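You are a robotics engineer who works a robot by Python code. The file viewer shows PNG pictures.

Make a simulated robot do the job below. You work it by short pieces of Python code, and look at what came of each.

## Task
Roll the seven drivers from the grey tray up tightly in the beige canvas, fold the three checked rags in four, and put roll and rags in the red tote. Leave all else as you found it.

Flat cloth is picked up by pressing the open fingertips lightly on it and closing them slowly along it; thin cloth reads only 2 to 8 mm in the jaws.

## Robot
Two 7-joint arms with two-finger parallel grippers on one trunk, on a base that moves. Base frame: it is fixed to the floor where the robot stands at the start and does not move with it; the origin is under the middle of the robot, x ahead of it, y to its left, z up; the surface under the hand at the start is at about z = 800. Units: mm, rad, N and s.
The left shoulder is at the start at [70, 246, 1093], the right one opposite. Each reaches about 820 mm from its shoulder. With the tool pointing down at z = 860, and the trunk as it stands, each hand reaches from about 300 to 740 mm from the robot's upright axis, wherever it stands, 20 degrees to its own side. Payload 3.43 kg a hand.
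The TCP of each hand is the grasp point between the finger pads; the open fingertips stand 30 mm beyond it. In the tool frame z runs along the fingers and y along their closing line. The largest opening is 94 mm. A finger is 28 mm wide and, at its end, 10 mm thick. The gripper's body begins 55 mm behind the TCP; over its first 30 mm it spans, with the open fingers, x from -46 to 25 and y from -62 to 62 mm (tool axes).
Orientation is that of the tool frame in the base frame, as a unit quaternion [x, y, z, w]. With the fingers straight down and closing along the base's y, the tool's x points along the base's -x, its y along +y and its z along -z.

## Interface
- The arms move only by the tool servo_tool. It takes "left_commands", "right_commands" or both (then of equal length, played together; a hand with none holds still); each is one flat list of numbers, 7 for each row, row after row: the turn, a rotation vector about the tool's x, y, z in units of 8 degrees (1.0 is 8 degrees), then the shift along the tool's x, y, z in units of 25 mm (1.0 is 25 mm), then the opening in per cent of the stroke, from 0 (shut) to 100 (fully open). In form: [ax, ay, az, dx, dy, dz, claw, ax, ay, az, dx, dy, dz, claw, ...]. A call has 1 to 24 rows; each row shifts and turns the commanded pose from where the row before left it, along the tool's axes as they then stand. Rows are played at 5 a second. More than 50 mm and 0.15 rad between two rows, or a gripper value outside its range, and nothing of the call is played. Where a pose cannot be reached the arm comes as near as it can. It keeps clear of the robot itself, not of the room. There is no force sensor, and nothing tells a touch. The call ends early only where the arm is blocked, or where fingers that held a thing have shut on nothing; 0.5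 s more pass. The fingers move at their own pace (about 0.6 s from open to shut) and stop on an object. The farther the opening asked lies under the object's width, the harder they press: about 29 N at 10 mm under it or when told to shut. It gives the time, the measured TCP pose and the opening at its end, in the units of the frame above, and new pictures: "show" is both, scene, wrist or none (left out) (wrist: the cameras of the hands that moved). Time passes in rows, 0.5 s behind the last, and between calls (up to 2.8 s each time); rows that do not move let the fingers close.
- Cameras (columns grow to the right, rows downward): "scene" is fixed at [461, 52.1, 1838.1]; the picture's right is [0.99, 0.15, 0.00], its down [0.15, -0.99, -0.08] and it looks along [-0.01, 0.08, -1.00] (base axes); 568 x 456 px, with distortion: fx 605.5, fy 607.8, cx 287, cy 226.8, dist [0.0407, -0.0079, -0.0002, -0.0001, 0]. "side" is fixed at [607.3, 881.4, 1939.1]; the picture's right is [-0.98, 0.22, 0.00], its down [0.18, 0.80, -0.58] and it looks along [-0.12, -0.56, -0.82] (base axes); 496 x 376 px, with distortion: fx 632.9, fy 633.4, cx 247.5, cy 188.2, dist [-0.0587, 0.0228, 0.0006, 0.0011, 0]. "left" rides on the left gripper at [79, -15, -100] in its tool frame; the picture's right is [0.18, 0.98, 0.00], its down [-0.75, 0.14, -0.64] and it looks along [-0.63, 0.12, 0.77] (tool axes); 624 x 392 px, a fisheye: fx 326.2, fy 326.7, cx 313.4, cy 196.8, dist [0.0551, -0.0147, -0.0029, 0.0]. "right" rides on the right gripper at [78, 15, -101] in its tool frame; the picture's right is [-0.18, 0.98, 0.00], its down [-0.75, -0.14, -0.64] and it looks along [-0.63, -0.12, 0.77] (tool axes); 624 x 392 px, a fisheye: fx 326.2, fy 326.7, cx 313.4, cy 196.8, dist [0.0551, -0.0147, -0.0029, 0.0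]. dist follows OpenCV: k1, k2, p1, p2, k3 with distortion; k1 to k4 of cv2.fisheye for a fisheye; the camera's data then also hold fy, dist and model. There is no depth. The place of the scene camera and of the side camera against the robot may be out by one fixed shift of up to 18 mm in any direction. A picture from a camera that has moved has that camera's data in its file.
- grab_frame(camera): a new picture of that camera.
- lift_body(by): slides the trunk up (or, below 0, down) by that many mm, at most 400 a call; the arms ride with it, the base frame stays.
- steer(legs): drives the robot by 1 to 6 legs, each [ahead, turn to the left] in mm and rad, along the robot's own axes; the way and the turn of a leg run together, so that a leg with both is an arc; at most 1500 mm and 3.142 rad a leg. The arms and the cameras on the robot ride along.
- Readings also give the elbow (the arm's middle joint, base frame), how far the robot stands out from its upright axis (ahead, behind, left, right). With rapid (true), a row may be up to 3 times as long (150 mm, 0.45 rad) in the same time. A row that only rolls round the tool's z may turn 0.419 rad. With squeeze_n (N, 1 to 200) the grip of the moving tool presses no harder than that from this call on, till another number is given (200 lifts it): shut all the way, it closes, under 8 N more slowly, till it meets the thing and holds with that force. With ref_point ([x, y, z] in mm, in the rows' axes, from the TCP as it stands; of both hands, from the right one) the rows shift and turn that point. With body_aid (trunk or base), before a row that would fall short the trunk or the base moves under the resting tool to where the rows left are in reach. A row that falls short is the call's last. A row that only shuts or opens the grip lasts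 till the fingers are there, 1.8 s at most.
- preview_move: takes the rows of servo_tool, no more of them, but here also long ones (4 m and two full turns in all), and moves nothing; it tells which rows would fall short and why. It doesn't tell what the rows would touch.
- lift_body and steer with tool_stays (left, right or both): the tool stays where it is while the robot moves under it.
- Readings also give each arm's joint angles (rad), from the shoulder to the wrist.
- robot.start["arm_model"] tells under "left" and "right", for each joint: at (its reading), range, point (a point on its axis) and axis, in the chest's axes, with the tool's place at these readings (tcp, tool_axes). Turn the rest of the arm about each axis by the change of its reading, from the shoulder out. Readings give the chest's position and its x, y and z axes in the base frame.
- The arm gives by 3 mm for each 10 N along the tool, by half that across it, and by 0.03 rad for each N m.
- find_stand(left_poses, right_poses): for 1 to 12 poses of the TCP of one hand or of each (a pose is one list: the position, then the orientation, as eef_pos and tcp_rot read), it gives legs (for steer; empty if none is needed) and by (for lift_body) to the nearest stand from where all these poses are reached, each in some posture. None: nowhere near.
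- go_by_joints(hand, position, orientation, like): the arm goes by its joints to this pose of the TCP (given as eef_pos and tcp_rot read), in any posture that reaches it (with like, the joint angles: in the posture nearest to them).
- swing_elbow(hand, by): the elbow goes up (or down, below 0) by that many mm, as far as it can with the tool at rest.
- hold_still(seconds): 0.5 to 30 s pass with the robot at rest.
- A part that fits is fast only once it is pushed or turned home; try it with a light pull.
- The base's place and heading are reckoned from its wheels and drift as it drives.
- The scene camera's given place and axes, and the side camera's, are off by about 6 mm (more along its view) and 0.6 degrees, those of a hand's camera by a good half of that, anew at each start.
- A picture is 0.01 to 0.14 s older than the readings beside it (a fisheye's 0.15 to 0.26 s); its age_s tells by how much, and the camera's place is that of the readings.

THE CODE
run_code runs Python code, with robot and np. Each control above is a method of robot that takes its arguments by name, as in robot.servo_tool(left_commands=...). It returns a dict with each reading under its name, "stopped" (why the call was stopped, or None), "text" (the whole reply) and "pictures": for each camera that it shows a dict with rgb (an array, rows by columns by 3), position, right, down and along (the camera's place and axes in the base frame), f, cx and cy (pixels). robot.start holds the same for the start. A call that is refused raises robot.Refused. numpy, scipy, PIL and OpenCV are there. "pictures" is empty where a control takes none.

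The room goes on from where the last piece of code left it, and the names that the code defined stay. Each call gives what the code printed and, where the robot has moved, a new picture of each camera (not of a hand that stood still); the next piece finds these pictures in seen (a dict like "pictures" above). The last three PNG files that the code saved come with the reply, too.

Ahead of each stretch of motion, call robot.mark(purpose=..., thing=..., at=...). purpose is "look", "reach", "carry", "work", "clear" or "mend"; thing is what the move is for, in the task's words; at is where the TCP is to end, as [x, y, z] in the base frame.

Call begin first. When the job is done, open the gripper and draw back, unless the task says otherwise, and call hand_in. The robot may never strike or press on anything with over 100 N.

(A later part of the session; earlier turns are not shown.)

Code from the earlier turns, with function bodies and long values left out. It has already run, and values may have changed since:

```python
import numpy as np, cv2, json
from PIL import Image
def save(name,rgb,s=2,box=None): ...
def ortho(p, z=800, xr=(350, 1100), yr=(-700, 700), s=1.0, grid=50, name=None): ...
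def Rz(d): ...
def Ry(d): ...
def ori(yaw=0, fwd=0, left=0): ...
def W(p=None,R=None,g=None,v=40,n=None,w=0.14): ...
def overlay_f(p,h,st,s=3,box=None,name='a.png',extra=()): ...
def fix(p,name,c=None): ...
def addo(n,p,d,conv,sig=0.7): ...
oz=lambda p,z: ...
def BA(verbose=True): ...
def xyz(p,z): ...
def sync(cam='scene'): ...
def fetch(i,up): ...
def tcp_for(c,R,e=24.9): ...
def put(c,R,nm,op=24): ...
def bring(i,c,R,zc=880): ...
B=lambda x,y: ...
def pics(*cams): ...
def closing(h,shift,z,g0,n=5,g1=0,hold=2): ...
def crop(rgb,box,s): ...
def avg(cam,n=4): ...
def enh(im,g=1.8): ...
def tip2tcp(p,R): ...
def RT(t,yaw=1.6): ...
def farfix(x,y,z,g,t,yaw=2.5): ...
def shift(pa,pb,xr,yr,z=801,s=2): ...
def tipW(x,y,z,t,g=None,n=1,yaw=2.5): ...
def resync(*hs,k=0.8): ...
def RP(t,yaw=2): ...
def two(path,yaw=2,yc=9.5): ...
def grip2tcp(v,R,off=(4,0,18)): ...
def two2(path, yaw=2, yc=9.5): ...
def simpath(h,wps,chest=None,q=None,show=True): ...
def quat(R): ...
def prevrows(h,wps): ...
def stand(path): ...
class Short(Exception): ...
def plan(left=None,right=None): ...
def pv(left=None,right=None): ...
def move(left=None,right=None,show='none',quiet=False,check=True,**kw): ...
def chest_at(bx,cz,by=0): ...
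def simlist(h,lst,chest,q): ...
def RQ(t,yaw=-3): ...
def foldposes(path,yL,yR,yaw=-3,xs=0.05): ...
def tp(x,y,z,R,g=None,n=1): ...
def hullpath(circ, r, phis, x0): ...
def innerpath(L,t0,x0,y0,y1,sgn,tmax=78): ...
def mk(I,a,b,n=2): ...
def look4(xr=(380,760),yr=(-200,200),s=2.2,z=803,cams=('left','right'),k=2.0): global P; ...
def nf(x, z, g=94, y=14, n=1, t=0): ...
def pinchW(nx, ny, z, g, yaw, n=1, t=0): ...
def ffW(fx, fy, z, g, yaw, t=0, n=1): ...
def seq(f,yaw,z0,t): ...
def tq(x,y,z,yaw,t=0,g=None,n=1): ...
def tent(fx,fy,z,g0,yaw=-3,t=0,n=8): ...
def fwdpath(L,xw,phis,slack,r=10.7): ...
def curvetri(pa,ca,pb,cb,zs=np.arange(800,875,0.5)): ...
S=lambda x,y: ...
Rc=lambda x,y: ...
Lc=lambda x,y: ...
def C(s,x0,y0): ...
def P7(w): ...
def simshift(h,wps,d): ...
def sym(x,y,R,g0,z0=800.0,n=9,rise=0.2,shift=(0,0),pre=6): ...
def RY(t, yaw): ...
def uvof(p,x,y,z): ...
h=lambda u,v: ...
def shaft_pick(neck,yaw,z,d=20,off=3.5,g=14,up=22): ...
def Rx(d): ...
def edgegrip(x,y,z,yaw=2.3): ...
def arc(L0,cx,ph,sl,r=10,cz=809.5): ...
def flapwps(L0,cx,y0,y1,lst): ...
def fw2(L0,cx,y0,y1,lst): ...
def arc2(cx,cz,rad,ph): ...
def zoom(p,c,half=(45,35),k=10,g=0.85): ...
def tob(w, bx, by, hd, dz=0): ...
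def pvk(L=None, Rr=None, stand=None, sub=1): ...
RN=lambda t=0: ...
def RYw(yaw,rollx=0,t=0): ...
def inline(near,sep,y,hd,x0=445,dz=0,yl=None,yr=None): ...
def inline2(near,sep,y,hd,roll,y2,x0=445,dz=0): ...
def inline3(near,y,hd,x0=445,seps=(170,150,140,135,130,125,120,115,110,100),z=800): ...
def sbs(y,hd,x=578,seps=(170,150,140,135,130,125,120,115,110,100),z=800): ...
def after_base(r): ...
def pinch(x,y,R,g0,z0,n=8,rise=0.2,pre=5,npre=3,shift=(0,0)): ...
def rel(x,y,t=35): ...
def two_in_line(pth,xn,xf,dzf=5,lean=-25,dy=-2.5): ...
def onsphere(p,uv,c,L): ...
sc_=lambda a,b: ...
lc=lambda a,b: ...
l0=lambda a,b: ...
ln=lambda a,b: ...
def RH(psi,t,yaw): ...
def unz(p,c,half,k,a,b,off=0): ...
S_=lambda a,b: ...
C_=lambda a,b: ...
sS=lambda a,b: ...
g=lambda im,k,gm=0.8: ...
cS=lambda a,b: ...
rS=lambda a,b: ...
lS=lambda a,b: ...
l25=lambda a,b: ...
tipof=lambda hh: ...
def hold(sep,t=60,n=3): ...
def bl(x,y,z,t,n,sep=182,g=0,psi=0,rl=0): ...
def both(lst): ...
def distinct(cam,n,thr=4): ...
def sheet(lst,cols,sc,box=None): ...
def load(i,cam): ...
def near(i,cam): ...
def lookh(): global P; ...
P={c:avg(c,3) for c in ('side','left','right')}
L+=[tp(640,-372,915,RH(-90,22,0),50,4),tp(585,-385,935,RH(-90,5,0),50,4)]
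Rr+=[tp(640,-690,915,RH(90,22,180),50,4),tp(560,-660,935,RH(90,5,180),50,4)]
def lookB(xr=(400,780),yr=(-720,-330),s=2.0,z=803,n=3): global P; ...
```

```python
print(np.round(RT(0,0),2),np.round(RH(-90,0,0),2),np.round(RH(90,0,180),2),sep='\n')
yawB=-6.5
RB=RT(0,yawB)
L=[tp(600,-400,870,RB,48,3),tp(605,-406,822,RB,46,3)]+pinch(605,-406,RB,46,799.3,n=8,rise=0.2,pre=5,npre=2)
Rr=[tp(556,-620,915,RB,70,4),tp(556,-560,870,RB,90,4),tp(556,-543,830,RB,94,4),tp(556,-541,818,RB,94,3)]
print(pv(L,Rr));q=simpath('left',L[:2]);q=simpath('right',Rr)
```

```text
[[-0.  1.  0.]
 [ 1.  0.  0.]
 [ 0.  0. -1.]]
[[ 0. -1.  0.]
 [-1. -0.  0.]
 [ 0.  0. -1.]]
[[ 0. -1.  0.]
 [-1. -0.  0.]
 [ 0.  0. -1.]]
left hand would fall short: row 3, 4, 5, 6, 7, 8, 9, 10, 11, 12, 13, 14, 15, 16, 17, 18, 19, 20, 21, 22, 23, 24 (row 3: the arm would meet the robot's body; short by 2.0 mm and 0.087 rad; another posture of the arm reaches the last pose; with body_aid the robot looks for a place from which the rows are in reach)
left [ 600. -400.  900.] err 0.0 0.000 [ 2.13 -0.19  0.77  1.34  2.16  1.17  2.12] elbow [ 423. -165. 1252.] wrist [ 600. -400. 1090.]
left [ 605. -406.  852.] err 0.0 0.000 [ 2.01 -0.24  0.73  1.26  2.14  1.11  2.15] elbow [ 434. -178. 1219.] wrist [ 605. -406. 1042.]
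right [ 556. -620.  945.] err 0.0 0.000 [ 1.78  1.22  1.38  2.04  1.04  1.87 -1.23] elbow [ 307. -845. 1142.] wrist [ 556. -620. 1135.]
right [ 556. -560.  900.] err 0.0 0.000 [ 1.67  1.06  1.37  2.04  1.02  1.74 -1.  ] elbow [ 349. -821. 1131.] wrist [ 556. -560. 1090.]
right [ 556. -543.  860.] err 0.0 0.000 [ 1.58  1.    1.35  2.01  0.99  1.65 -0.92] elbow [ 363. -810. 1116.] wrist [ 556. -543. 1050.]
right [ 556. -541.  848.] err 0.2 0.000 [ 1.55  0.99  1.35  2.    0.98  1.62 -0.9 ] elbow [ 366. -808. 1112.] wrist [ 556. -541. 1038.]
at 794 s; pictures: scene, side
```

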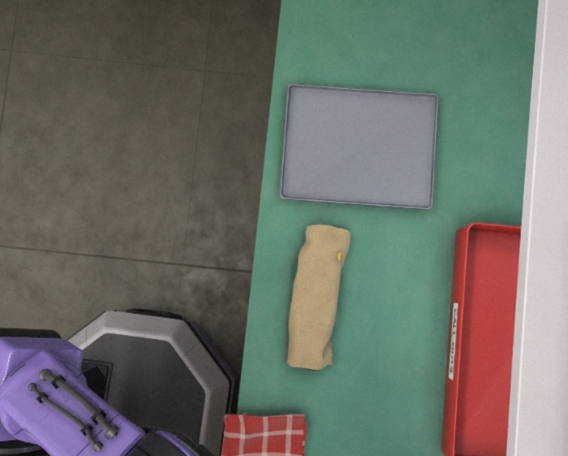

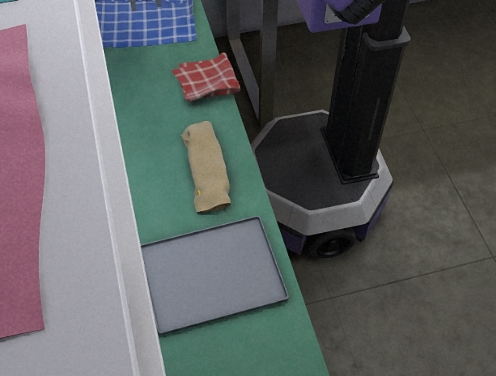

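```python
def RU(t,yaw): return RT(t,yaw)@Rz(180)
def Rroll(a,t=0): return Ry(-t)@Rz(a)@ori(-179.9,0)   # a: azimuth of the camera (0 = away from the robot), lean back t
print(np.round(Rroll(-90),2),np.round(Rroll(90,30)-RT(30,0),2).max())
# left with the camera kept toward -y
La=[tp(600,-400,870,RU(0,-6.5),48,3),tp(605,-406,803,RU(0,-6.5),46,3),tp(600,-345,960,RU(0,2),0,4),tp(560,-345,900,RU(15,2),0,3),tp(455,-345,815,RU(36,2),0,4)]
print(pv(La,None));q=simpath('left',La)
Lb=[tp(590,-390,915,Rroll(-180),48,4),tp(600,-400,870,RT(0,-6.5),48,4),tp(605,-406,803,RT(0,-6.5),46,3),tp(600,-345,960,RT(0,2),0,4),tp(560,-345,900,RT(15,2),0,3),tp(455,-345,815,RT(36,2),0,4),tp(440,-400,880,Rroll(180,10),40,4),tp(470,-473,803,Rroll(180,0),40,4)]
print(pvk(Lb,None,sub=2));q=simpath('left',Lb)
Ra=[tp(556,-560,870,RU(0,-6.5),90,4),tp(556,-541,803,RU(0,-6.5),94,3),tp(575,-660,803,RU(0,-6.5),94,3),tp(610,-600,960,RU(0,2),0,4),tp(570,-600,900,RU(15,2),0,3),tp(465,-600,815,RU(36,2),0,4),tp(480,-580,900,Rroll(-60,10),40,4),tp(585,-473,803,Rroll(0,-25),40,4)]
print(pvk(None,Ra,sub=2));q=simpath('right',Ra)
```

```text
[[ 0. -1.  0.]
 [-1. -0.  0.]
 [ 0.  0. -1.]] 0.0
left hand would fall short: row 14, 15, 16, 17 (row 14: the arm would meet the robot's body; short by 35.0 mm and 0.087 rad; another posture of the arm reaches the last pose; with body_aid the robot looks for a place from which the rows are in reach)
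left [ 600. -400.  900.] err 0.0 0.000 [ 2.18 -0.25  0.7   1.34 -0.23 -1.13  2.69] elbow [ 414. -178. 1260.] wrist [ 600. -400. 1090.]
left [ 605. -406.  833.] err 0.0 0.000 [ 2.01 -0.31  0.63  1.24 -0.31 -1.04  2.67] elbow [ 429. -194. 1215.] wrist [ 605. -406. 1023.]
left [ 600. -345.  990.] err 0.0 0.000 [ 2.41 -0.08  0.69  1.49 -0.1  -1.24  2.76] elbow [ 381. -133. 1321.] wrist [ 600. -345. 1180.]
left [ 552. -345.  929.] err 0.0 0.000 [ 2.62 -0.25  0.63  1.88 -0.39 -0.65  2.87] elbow [ 333. -180. 1349.] wrist [ 503. -347. 1113.]
left [ 437. -346.  839.] err 0.1 0.000 [ 2.42 -0.4   0.88  2.25  0.95  0.99  0.89] elbow [ 359. -224. 1303.] wrist [ 326. -349.  993.]
every row is in reach
left [ 590. -390.  945.] err 0.0 0.000 [ 2.07 -0.    1.02  1.42 -0.54 -1.39  1.53] elbow [ 434. -115. 1247.] wrist [ 590. -390. 1135.]
left [ 600. -400.  900.] err 0.0 0.000 [ 1.73  0.05  1.29  1.34 -0.87 -1.6   0.02] elbow [ 461. -102. 1159.] wrist [ 600. -400. 1090.]
left [ 605. -406.  833.] err 0.0 0.000 [ 1.6  -0.    1.23  1.24 -0.99 -1.5  -0.04] elbow [ 463. -118. 1120.] wrist [ 605. -406. 1023.]
left [ 600. -345.  990.] err 0.0 0.000 [ 1.92  0.24  1.31  1.49 -0.68 -1.73  0.17] elbow [ 445.  -49. 1214.] wrist [ 600. -345. 1180.]
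left [ 552. -345.  929.] err 0.0 0.000 [ 1.94  0.29  1.21  1.88 -1.15 -1.45  0.44] elbow [ 442.  -33. 1216.] wrist [ 503. -347. 1112.]
left [ 437. -346.  839.] err 0.0 0.000 [ 1.95 -0.05  0.97  2.25 -1.68 -1.56  1.36] elbow [ 447. -127. 1213.] wrist [ 326. -350.  993.]
left [ 435. -400.  910.] err 0.1 0.000 [ 2.02  0.07  1.22  2.02 -1.07 -1.36  2.26] elbow [ 440.  -98. 1237.] wrist [ 402. -400. 1097.]
left [ 470. -473.  833.] err 0.0 0.000 [ 1.72 -0.17  1.17  1.53 -1.   -1.37  2.  ] elbow [ 454. -163. 1152.] wrist [ 470. -473. 1023.]
right hand would fall short: row 12, 13, 14 (row 12: joint 4 at its end (1 is at the shoulder); short by 73.0 mm and 0.175 rad; another posture of the arm reaches the last pose; with body_aid the robot looks for a place from which the rows are in reach)
right [ 556. -560.  900.] err 0.0 0.000 [1.5  1.07 1.56 2.04 0.92 1.84 2.09] elbow [ 347. -822. 1109.] wrist [ 556. -560. 1090.]
right [ 556. -541.  833.] err 0.0 0.000 [1.36 0.99 1.52 1.99 0.86 1.69 2.2 ] elbow [ 361. -808. 1082.] wrist [ 556. -541. 1023.]
right [ 575. -660.  833.] err 0.0 0.000 [1.38 1.23 1.51 1.89 0.94 1.63 1.89] elbow [ 305. -846. 1096.] wrist [ 575. -660. 1023.]
right [ 610. -600.  990.] err 0.0 0.000 [1.7  1.03 1.58 1.8  0.97 2.06 1.63] elbow [ 355. -815. 1144.] wrist [ 610. -600. 1180.]
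right [ 562. -600.  929.] err 0.0 0.000 [1.51 1.29 1.61 2.22 0.83 1.68 1.98] elbow [ 291. -853. 1116.] wrist [ 513. -602. 1112.]
right [ 447. -601.  839.] err 88.9 0.185 [ 1.73  1.77  0.73  2.51 -0.02  1.23  2.47] elbow [ 149. -873. 1094.] wrist [ 364. -651.  962.]
right [ 475. -580.  930.] err 0.0 0.000 [2.64 1.19 0.46 2.48 1.15 1.4  1.78] elbow [ 263. -848. 1213.] wrist [ 442. -580. 1117.]
right [ 598. -473.  830.] err 0.0 0.000 [1.81 0.36 0.83 1.35 1.83 1.6  0.2 ] elbow [ 456. -662. 1169.] wrist [ 678. -473. 1002.]
at 794 s; pictures: scene, side
```

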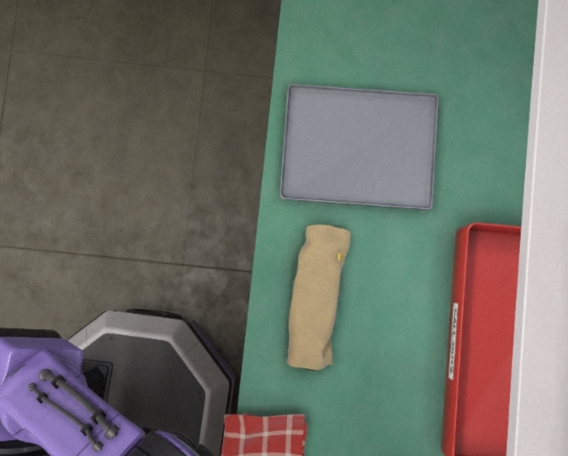

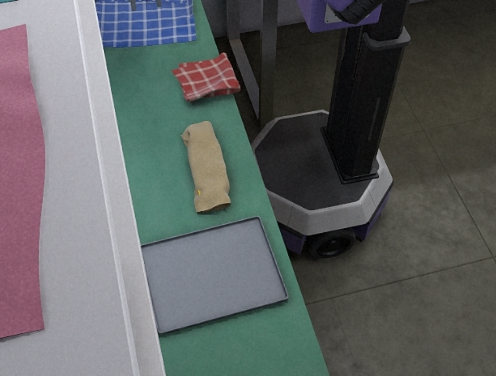

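```python
RBl=RT(0,-6.5);RBr=RU(0,-6.5)
robot.mark(purpose='reach',thing='blue checked rag',at=[605,-406,830])
L=[tp(592,-392,900,Rroll(-180),48,11),tp(602,-403,835,RBl,46,12),tp(605,-406,812,RBl,46,2)]+pinch(605,-406,RBl,46,799.3,n=8,rise=0.2,pre=5,npre=2)
Rr=[tp(565,-650,920,RBr,70,14),tp(582,-590,870,RBr,94,11),tp(590,-545,835,RBr,94,9),tp(591,-539,812,RBr,94,5)]
move(left=L,right=Rr)
lookB()
```

```text
rows 41 t 803.4
left pos [ 605.2 -406.3  831.4] err [ 0.2 -0.3  0.9] angerr 0.004 gap 2.6 q [1.618, -0.016, 1.208, 1.234, -0.974, -1.478, -0.052] elbow [463.0, -120.0, 1124.0]
right pos [ 590.9 -538.2  843.1] err [-0.1  0.8  1.1] angerr 0.007 gap 93.8 q [1.363, 0.913, 1.569, 1.85, 0.866, 1.747, 2.108] elbow [378.0, -793.0, 1079.0]
at 803 s; pictures: scene, right, left, side, c.png
```

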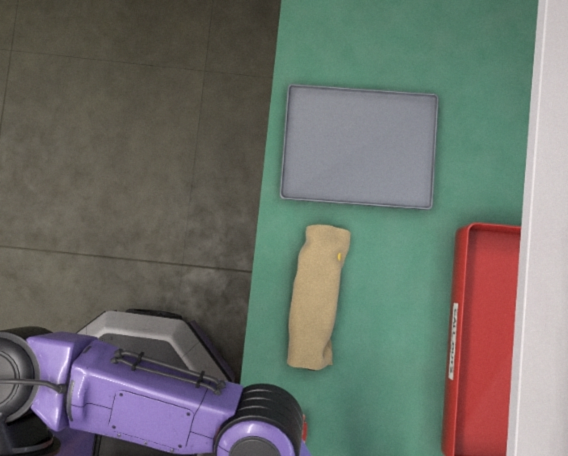

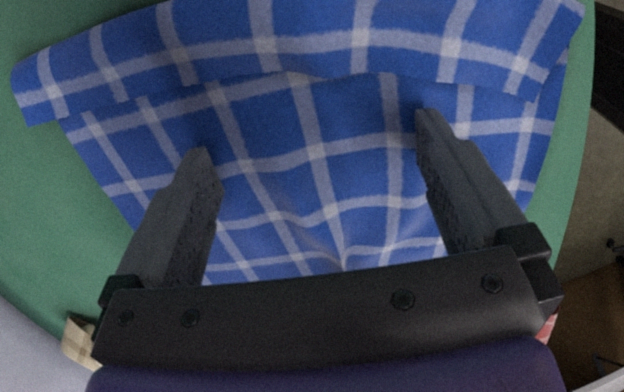

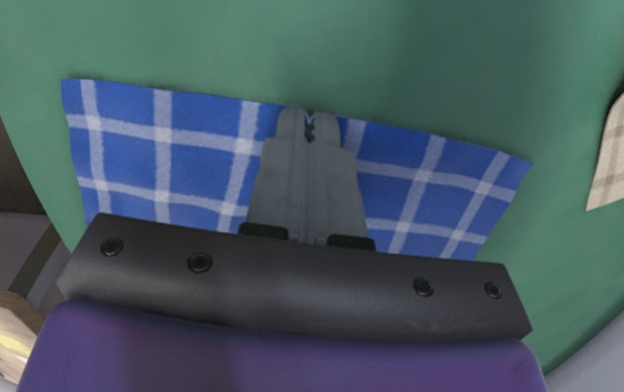

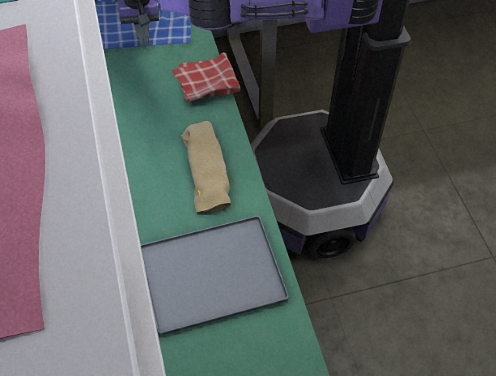

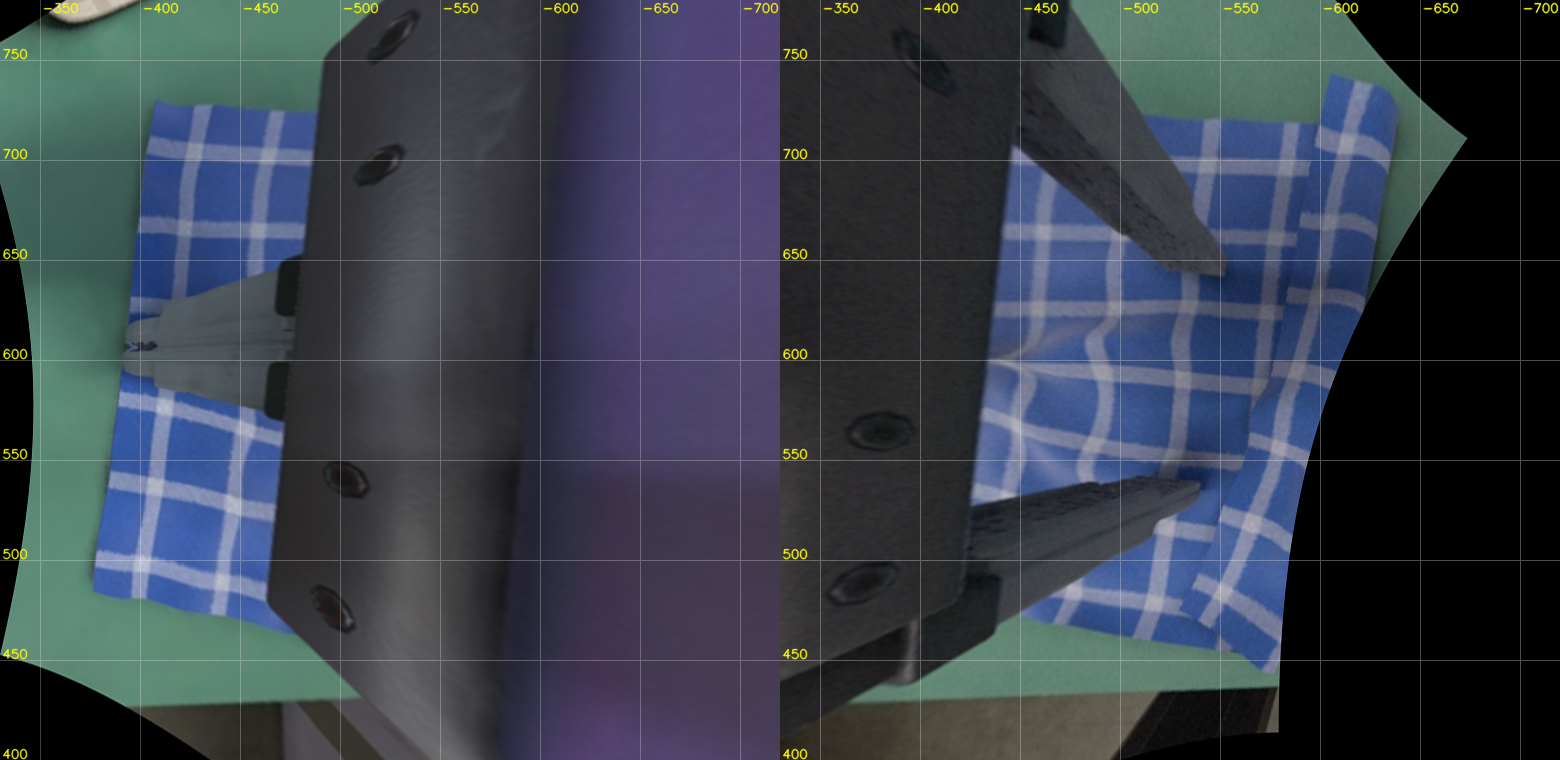

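```python
resync('right',k=1)
robot.mark(purpose='work',thing='blue checked rag',at=[583,-600,832])
dm=np.array([-0.115,-0.993])
def sw(s,z,g=94,n=1): return tp(591+dm[0]*s,-539+dm[1]*s,z,RBr,g,n)
Rr=[sw(-4,803,94,2),sw(0,801.3,94,2),sw(30,801.3,94,5),sw(62,801.5,94,5)]
move(right=Rr)
P['right']=avg('right',3);save('c.png',g(P['right']['rgb'],1,0.85),2.2,(0,0,624,280))
```

```text
rows 14 t 806.9
right pos [ 583.5 -600.3  831.4] err [-0.4  0.3 -0.1] angerr 0.004 gap 93.8 q [1.344, 1.082, 1.553, 1.887, 0.892, 1.672, 2.014] elbow [340.0, -824.0, 1084.0]
at 807 s; pictures: scene, right, side, c.png
```

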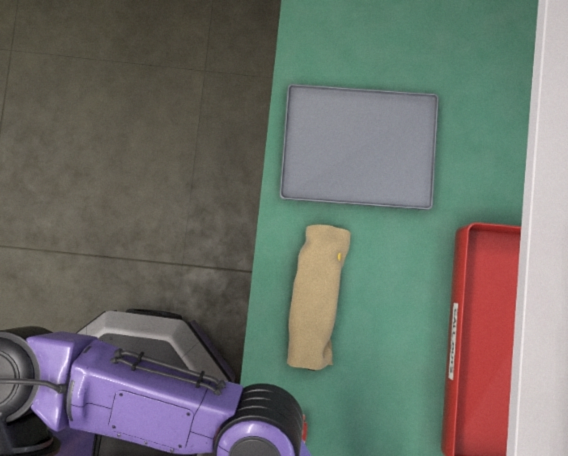

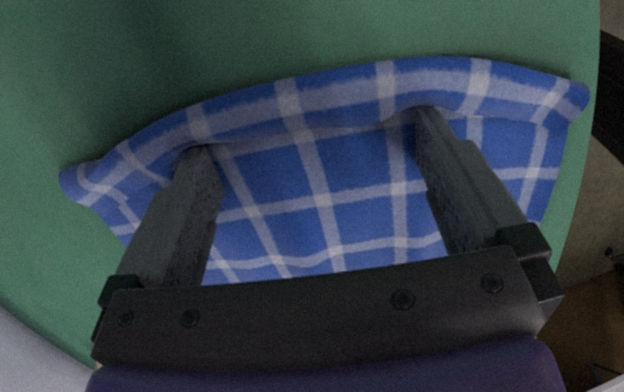

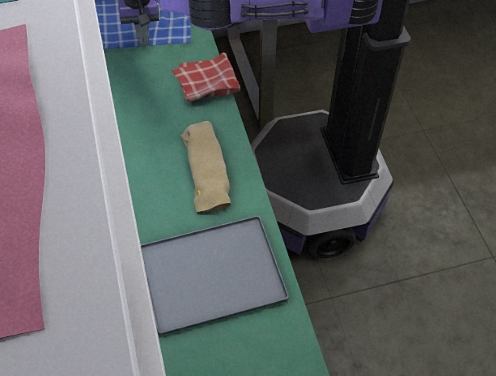

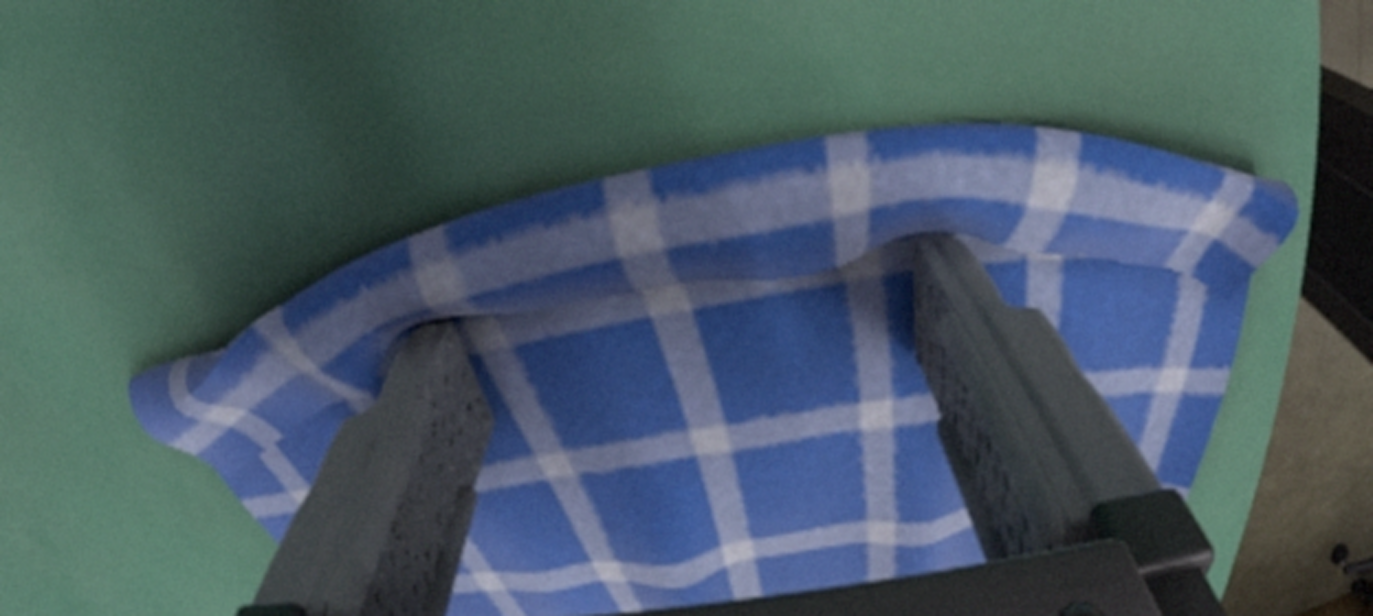

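```python
robot.mark(purpose='work',thing='blue checked rag',at=[577,-660,833])
Rr=[sw(90,801.8,94,4),sw(108,802.5,94,3),sw(122,803,94,3)]
move(right=Rr)
P['right']=avg('right',3);save('c.png',g(P['right']['rgb'],1,0.85),2.2,(0,0,624,280))
```

```text
rows 10 t 809.3
right pos [ 576.6 -659.8  832.2] err [-0.4  0.3 -0.8] angerr 0.006 gap 93.8 q [1.354, 1.227, 1.539, 1.888, 0.934, 1.634, 1.887] elbow [305.0, -845.0, 1093.0]
at 809 s; pictures: scene, right, side, c.png
```

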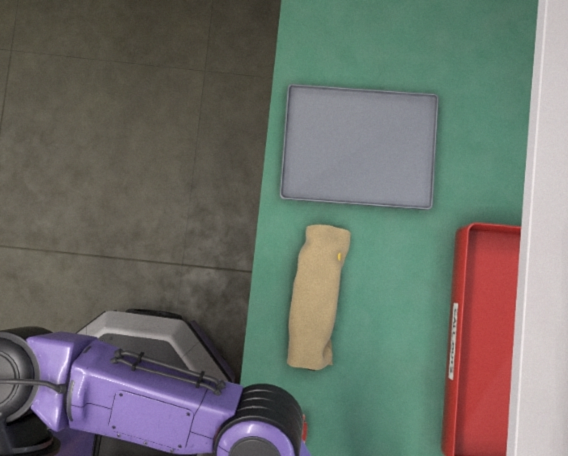

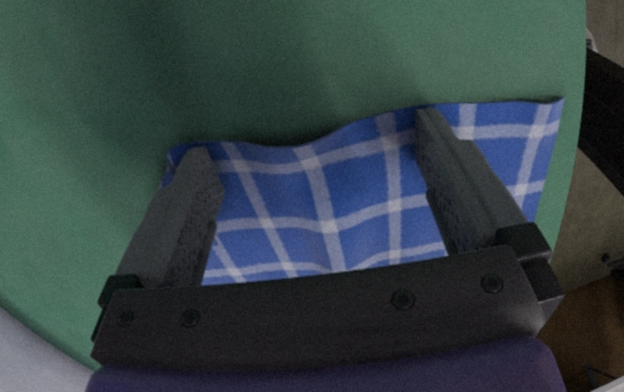

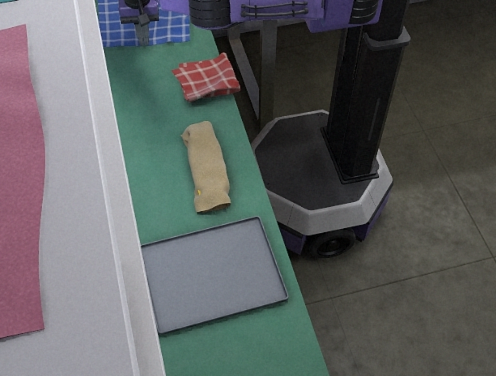

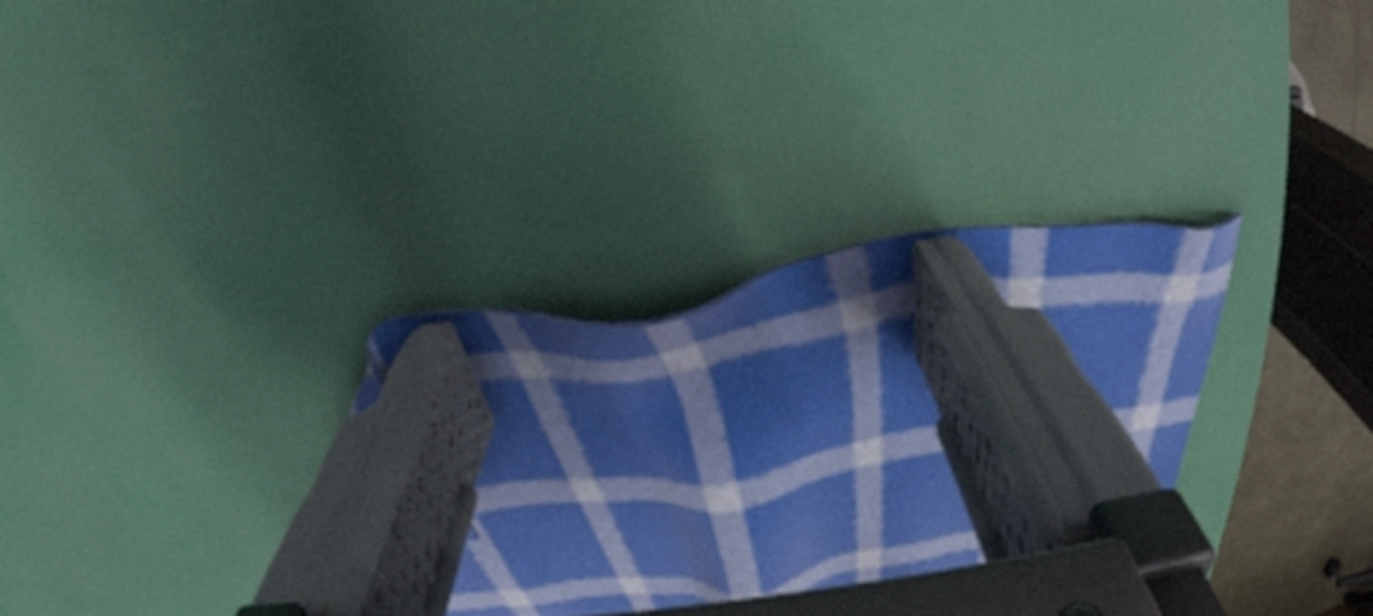

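```python
P['right']=avg('right',6)
Image.fromarray(g(ortho(P['right'],802,(420,760),(-720,-500),3.2,grid=20),1,0.8)).save('c.png')
save('a.png',g(P['right']['rgb'],1,0.7),8,(120,120,250,260))
```

```text
at 809 s; pictures: c.png, a.png
```

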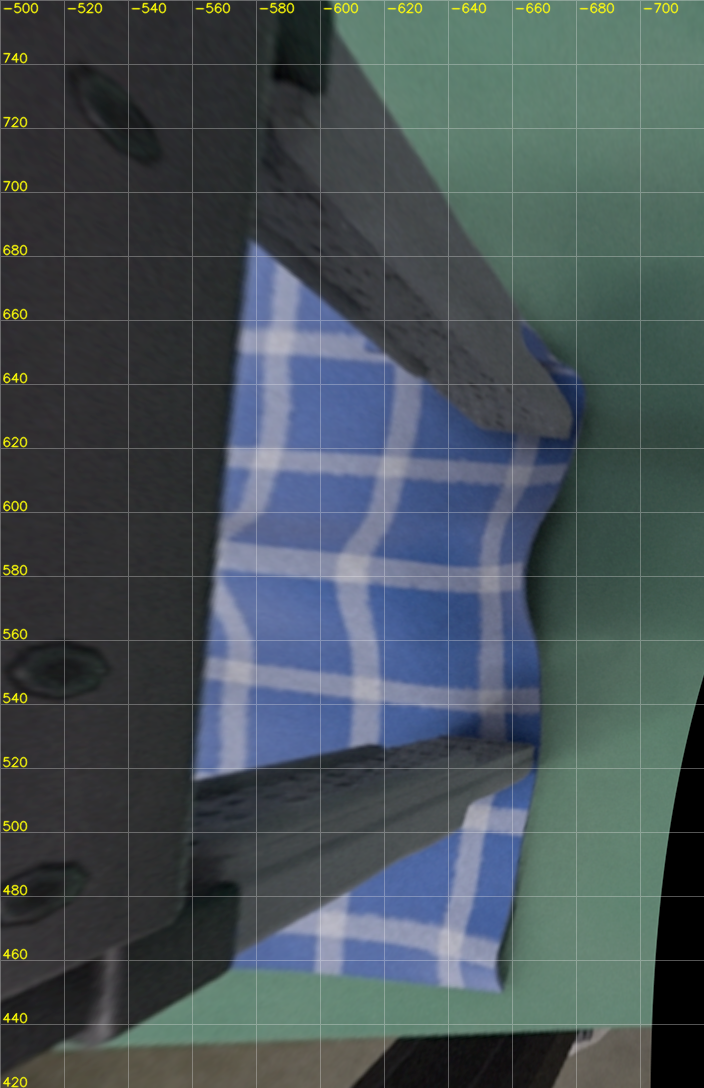

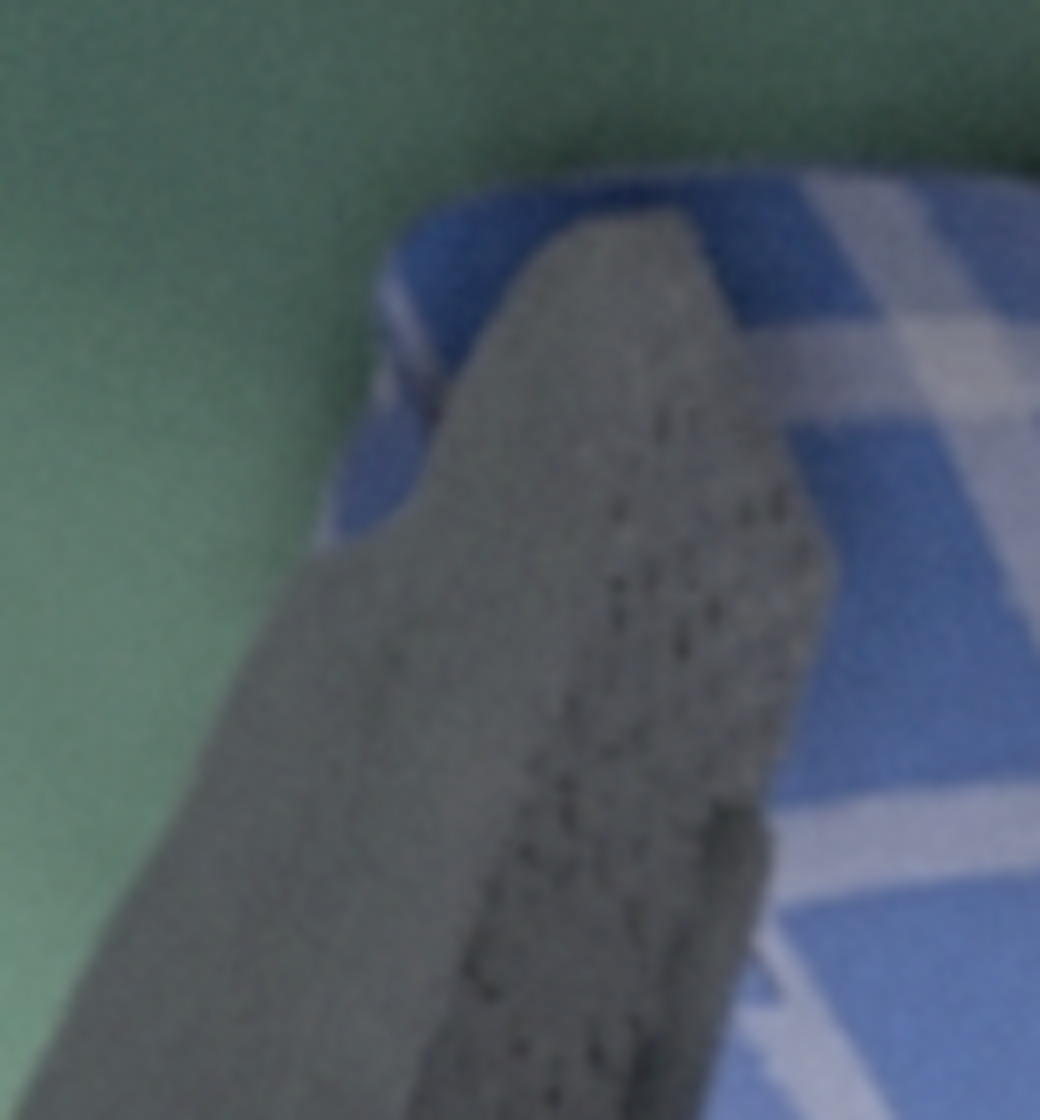

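```python
Rt=RU(-8,-6.5)
def farf(x,y,z,R,g=94,n=1):  # far finger's outer lower edge at (x,y,z)
    c=R[:,1] if R[0,1]>0 else -R[:,1]
    return W(tip2tcp(np.array([x,y,z])-(g/2+10)*c,R),R,g,n=n)
robot.mark(purpose='work',thing='blue checked rag',at=[660,-668,840])
Rr=[farf(640,-662,802.3,Rt,94,3),farf(675,-662,802.3,Rt,94,5),farf(712,-672,802.5,Rt,94,5),farf(716,-676,812,Rt,90,2),tp(610,-660,822,RBr,60,4),tp(578,-654,814,RBr,48,3)]
move(right=Rr)
P['right']=avg('right',3)
Image.fromarray(g(ortho(P['right'],802,(420,760),(-720,-500),3.2,grid=20),1,0.8)).save('c.png')
```

```text
rows 22 t 814.2
right pos [ 577.8 -653.5  843.9] err [-0.2  0.5 -0.1] angerr 0.002 gap 47.7 q [1.361, 1.218, 1.564, 1.897, 0.929, 1.676, 1.881] elbow [308.0, -844.0, 1094.0]
at 814 s; pictures: scene, right, side, c.png
```

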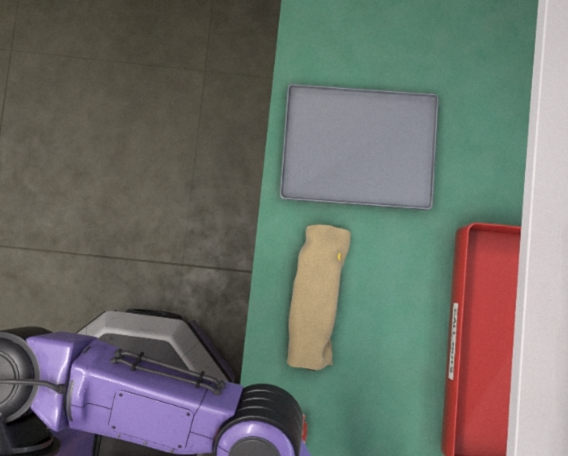

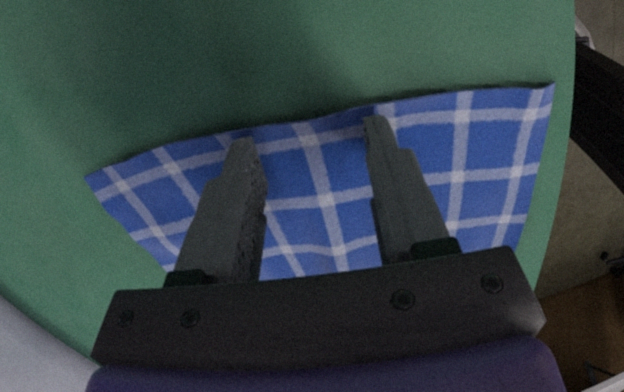

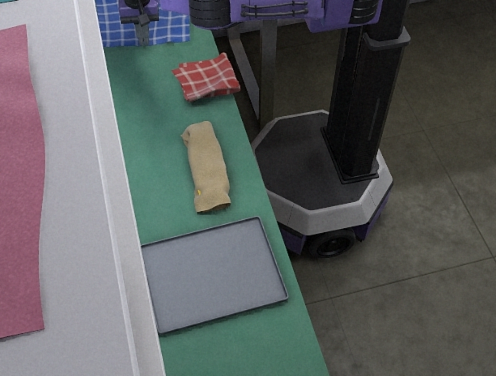

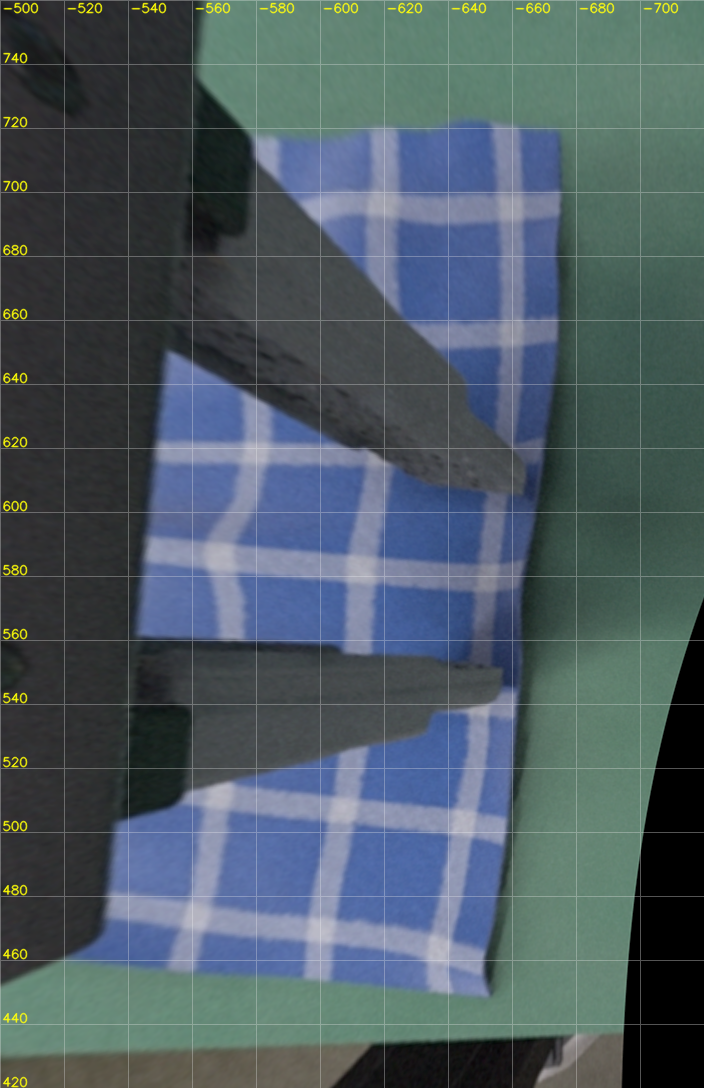

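```python
robot.mark(purpose='reach',thing='blue checked rag',at=[588,-652,829])
move(right=pinch(588,-652,RBr,47,798.5,n=8,rise=0.2,pre=6,npre=2))
P['right']=avg('right',3);save('c.png',g(P['right']['rgb'],1,0.85),2.2,(0,0,624,280))
```

```text
rows 14 t 818.7
right pos [ 587.3 -650.7  831.2] err [-0.7  1.3  1.5] angerr 0.004 gap 2.4 q [1.346, 1.176, 1.552, 1.845, 0.929, 1.646, 1.89] elbow [318.0, -838.0, 1090.0]
at 819 s; pictures: scene, right, side, c.png
```

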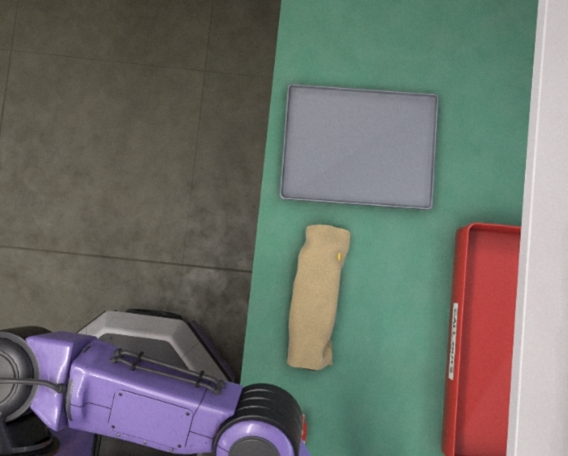

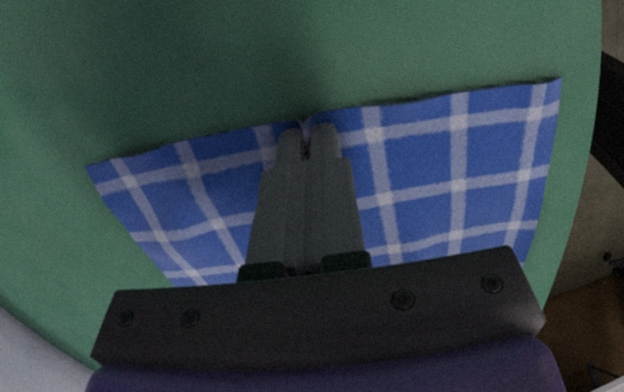

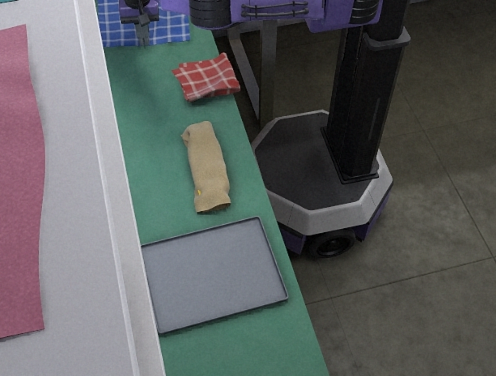

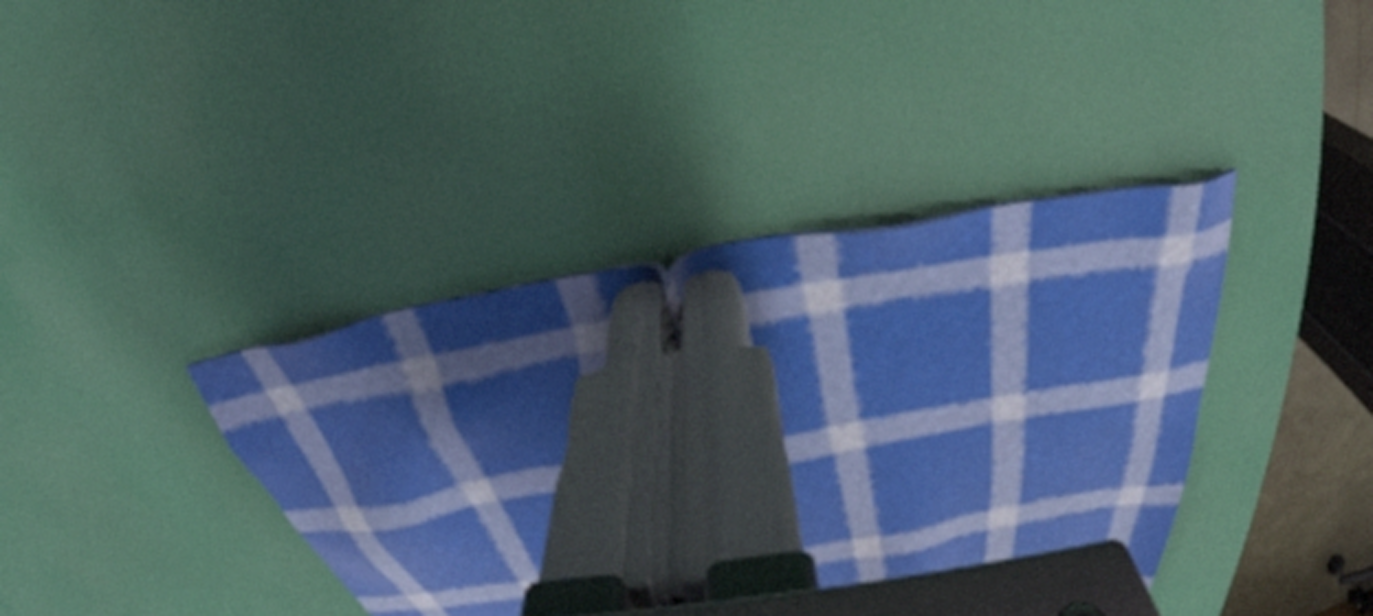

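```python
def pair(x,y,z,psi,t,n,sep=245,g=0,yw=None,dn=0):
    yw=psi if yw is None else yw
    d=Rz(psi)@np.array([0,sep/2,0])
    return tp(x+d[0],y+d[1],z,RT(t,yw),g,n),tp(x-d[0],y-d[1],z,RU(t,yw),g,n)
xf=525
lift=[pair(596,-528.5,830,-4.2,0,3,245,yw=-6),pair(600,-522,885,-3,0,4,246,yw=-4),pair(620,-500,935,-1,0,4,246),pair(660,-480,945,0,0,4,246),pair(668,-478,938,0,0,2,246)]
lay=[pair(652,-478,915,0,5,3,246),pair(616,-478,873,0,13,4,246),pair(575,-478,838,0,21,4,246),pair(542,-478,819,0,27,3,246),pair(xf,-478,812,0,28,2,246)]
relz=[pair(xf+2,-478,811,0,28,1,246,9),pair(xf-5,-478,811,0,28,2,246,14),pair(xf-20,-478,814,0,26,2,246,20),pair(xf-25,-478,840,0,20,2,246,30)]
L,Rr=both(lift+lay+relz)
print(pv(L,Rr));q=simpath('left',L);q=simpath('right',Rr)
```

```text
every row is in reach
left [ 605. -406.  860.] err 0.2 0.000 [ 1.67 -0.    1.23  1.26 -0.92 -1.52 -0.03] elbow [ 462. -116. 1140.] wrist [ 605. -406. 1050.]
left [ 606. -399.  915.] err 0.0 0.000 [ 1.77  0.04  1.27  1.31 -0.81 -1.61  0.03] elbow [ 459. -105. 1171.] wrist [ 606. -399. 1105.]
left [ 622. -377.  965.] err 0.0 0.000 [ 1.85  0.09  1.3   1.3  -0.71 -1.71  0.06] elbow [ 454.  -89. 1195.] wrist [ 622. -377. 1155.]
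left [ 660. -357.  975.] err 0.0 0.000 [ 1.84  0.08  1.3   1.15 -0.68 -1.77 -0.03] elbow [ 455.  -92. 1190.] wrist [ 660. -357. 1165.]
left [ 668. -355.  968.] err 0.3 0.000 [ 1.82  0.07  1.3   1.11 -0.69 -1.76 -0.05] elbow [ 456.  -95. 1184.] wrist [ 668. -355. 1158.]
left [ 649. -355.  945.] err 0.0 0.000 [ 1.83  0.14  1.27  1.32 -0.85 -1.61  0.02] elbow [ 455.  -75. 1186.] wrist [ 633. -355. 1134.]
left [ 609. -355.  902.] err 0.0 0.000 [ 1.85  0.21  1.18  1.61 -1.14 -1.4   0.21] elbow [ 453.  -56. 1189.] wrist [ 566. -355. 1087.]
left [ 564. -355.  866.] err 0.0 0.000 [ 1.87  0.19  1.08  1.85 -1.43 -1.3   0.5 ] elbow [ 452.  -58. 1194.] wrist [ 496. -355. 1043.]
left [ 528. -355.  846.] err 0.0 0.000 [ 1.89  0.14  1.01  1.99 -1.61 -1.32  0.78] elbow [ 453.  -73. 1197.] wrist [ 442. -355. 1015.]
left [ 511. -355.  838.] err 0.0 0.000 [ 1.89  0.11  1.    2.03 -1.65 -1.34  0.87] elbow [ 453.  -80. 1197.] wrist [ 422. -355. 1006.]
left [ 513. -355.  837.] err 0.0 0.000 [ 1.88  0.11  0.99  2.03 -1.65 -1.33  0.86] elbow [ 453.  -80. 1196.] wrist [ 424. -355. 1005.]
left [ 506. -355.  837.] err 0.1 0.000 [ 1.89  0.11  0.99  2.05 -1.65 -1.34  0.89] elbow [ 453.  -82. 1197.] wrist [ 417. -355. 1005.]
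left [ 492. -355.  841.] err 0.0 0.000 [ 1.9   0.11  1.01  2.07 -1.61 -1.35  0.89] elbow [ 452.  -81. 1200.] wrist [ 408. -355. 1012.]
left [ 490. -355.  868.] err 0.0 0.000 [ 1.94  0.17  1.08  2.07 -1.43 -1.34  0.73] elbow [ 447.  -64. 1212.] wrist [ 425. -355. 1047.]
right [ 587. -651.  860.] err 0.0 0.000 [1.4  1.19 1.56 1.87 0.94 1.72 1.85] elbow [ 314. -841. 1099.] wrist [ 587. -651. 1050.]
right [ 594. -645.  915.] err 0.0 0.000 [1.52 1.18 1.59 1.87 0.94 1.88 1.75] elbow [ 320. -839. 1114.] wrist [ 593. -645. 1105.]
right [ 618. -623.  965.] err 0.0 0.000 [1.62 1.06 1.6  1.77 0.94 2.01 1.64] elbow [ 348. -821. 1131.] wrist [ 618. -623. 1155.]
right [ 660. -603.  975.] err 0.0 0.000 [1.65 0.9  1.59 1.57 0.94 2.02 1.58] elbow [ 383. -791. 1137.] wrist [ 660. -603. 1165.]
right [ 668. -601.  968.] err 0.2 0.000 [1.63 0.88 1.59 1.54 0.94 2.01 1.58] elbow [ 388. -785. 1135.] wrist [ 668. -601. 1158.]
right [ 649. -601.  945.] err 0.0 0.000 [1.56 0.98 1.62 1.71 0.91 1.88 1.72] elbow [ 367. -806. 1120.] wrist [ 633. -601. 1134.]
right [ 609. -601.  902.] err 0.0 0.000 [1.42 1.15 1.64 2.   0.81 1.66 1.95] elbow [ 326. -835. 1102.] wrist [ 566. -601. 1087.]
right [ 564. -601.  866.] err 0.0 0.000 [1.3  1.31 1.6  2.24 0.63 1.46 2.18] elbow [ 282. -855. 1095.] wrist [ 496. -601. 1043.]
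right [ 528. -601.  846.] err 0.0 0.000 [1.21 1.42 1.54 2.4  0.43 1.35 2.36] elbow [ 251. -865. 1095.] wrist [ 442. -601. 1015.]
right [ 511. -601.  838.] err 0.0 0.000 [1.18 1.46 1.52 2.45 0.35 1.32 2.42] elbow [ 239. -868. 1096.] wrist [ 422. -601. 1006.]
right [ 513. -601.  837.] err 0.0 0.000 [1.18 1.45 1.52 2.45 0.35 1.32 2.42] elbow [ 241. -867. 1096.] wrist [ 424. -601. 1005.]
right [ 506. -601.  837.] err 0.1 0.000 [1.18 1.47 1.51 2.47 0.34 1.32 2.43] elbow [ 236. -868. 1097.] wrist [ 417. -601. 1005.]
right [ 492. -601.  841.] err 0.2 0.001 [1.18 1.5  1.51 2.51 0.37 1.35 2.4 ] elbow [ 229. -870. 1101.] wrist [ 408. -601. 1012.]
right [ 490. -601.  868.] err 0.0 0.000 [1.26 1.49 1.58 2.5  0.58 1.48 2.25] elbow [ 232. -870. 1106.] wrist [ 425. -601. 1047.]
at 819 s; pictures: scene, side
```

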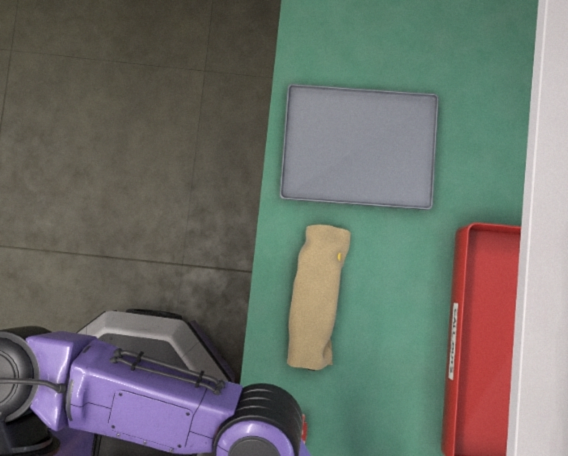

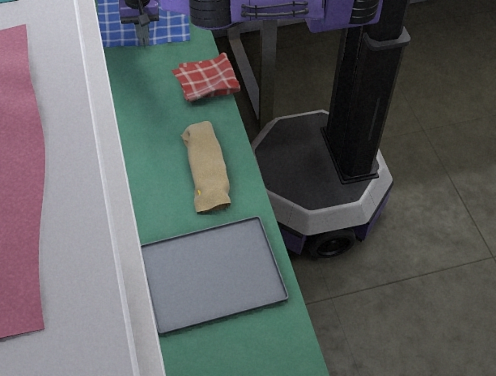

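```python
robot.mark(purpose='work',thing='blue checked rag',at=[680,-355,968])
lift=[pair(596,-528.5,830,-4.2,0,3,245,yw=-6),pair(602,-522,885,-3,0,4,246,yw=-4),pair(625,-500,935,-1,0,4,246),pair(665,-482,944,0,0,4,246),pair(684,-478,938,0,0,3,246)]
L,Rr=both(lift)
move(left=L,right=Rr)
P={c:avg(c,3) for c in ('side','left','right')}
save('a.png',P['side']['rgb'],8,(80,0,220,70))
```

```text
rows 18 t 822.8
left pos [ 683.5 -354.3  967.1] err [-0.5  0.7 -0.9] angerr 0.005 gap 2.6 q [1.798, 0.04, 1.306, 1.018, -0.693, -1.777, -0.096] elbow [458.0, -105.0, 1179.0]
right pos [ 683.6 -600.8  966.9] err [-0.4  0.2 -1.1] angerr 0.004 gap 2.4 q [1.63, 0.834, 1.588, 1.459, 0.941, 2.004, 1.545] elbow [398.0, -776.0, 1134.0]
at 824 s; pictures: scene, right, left, side, a.png
```

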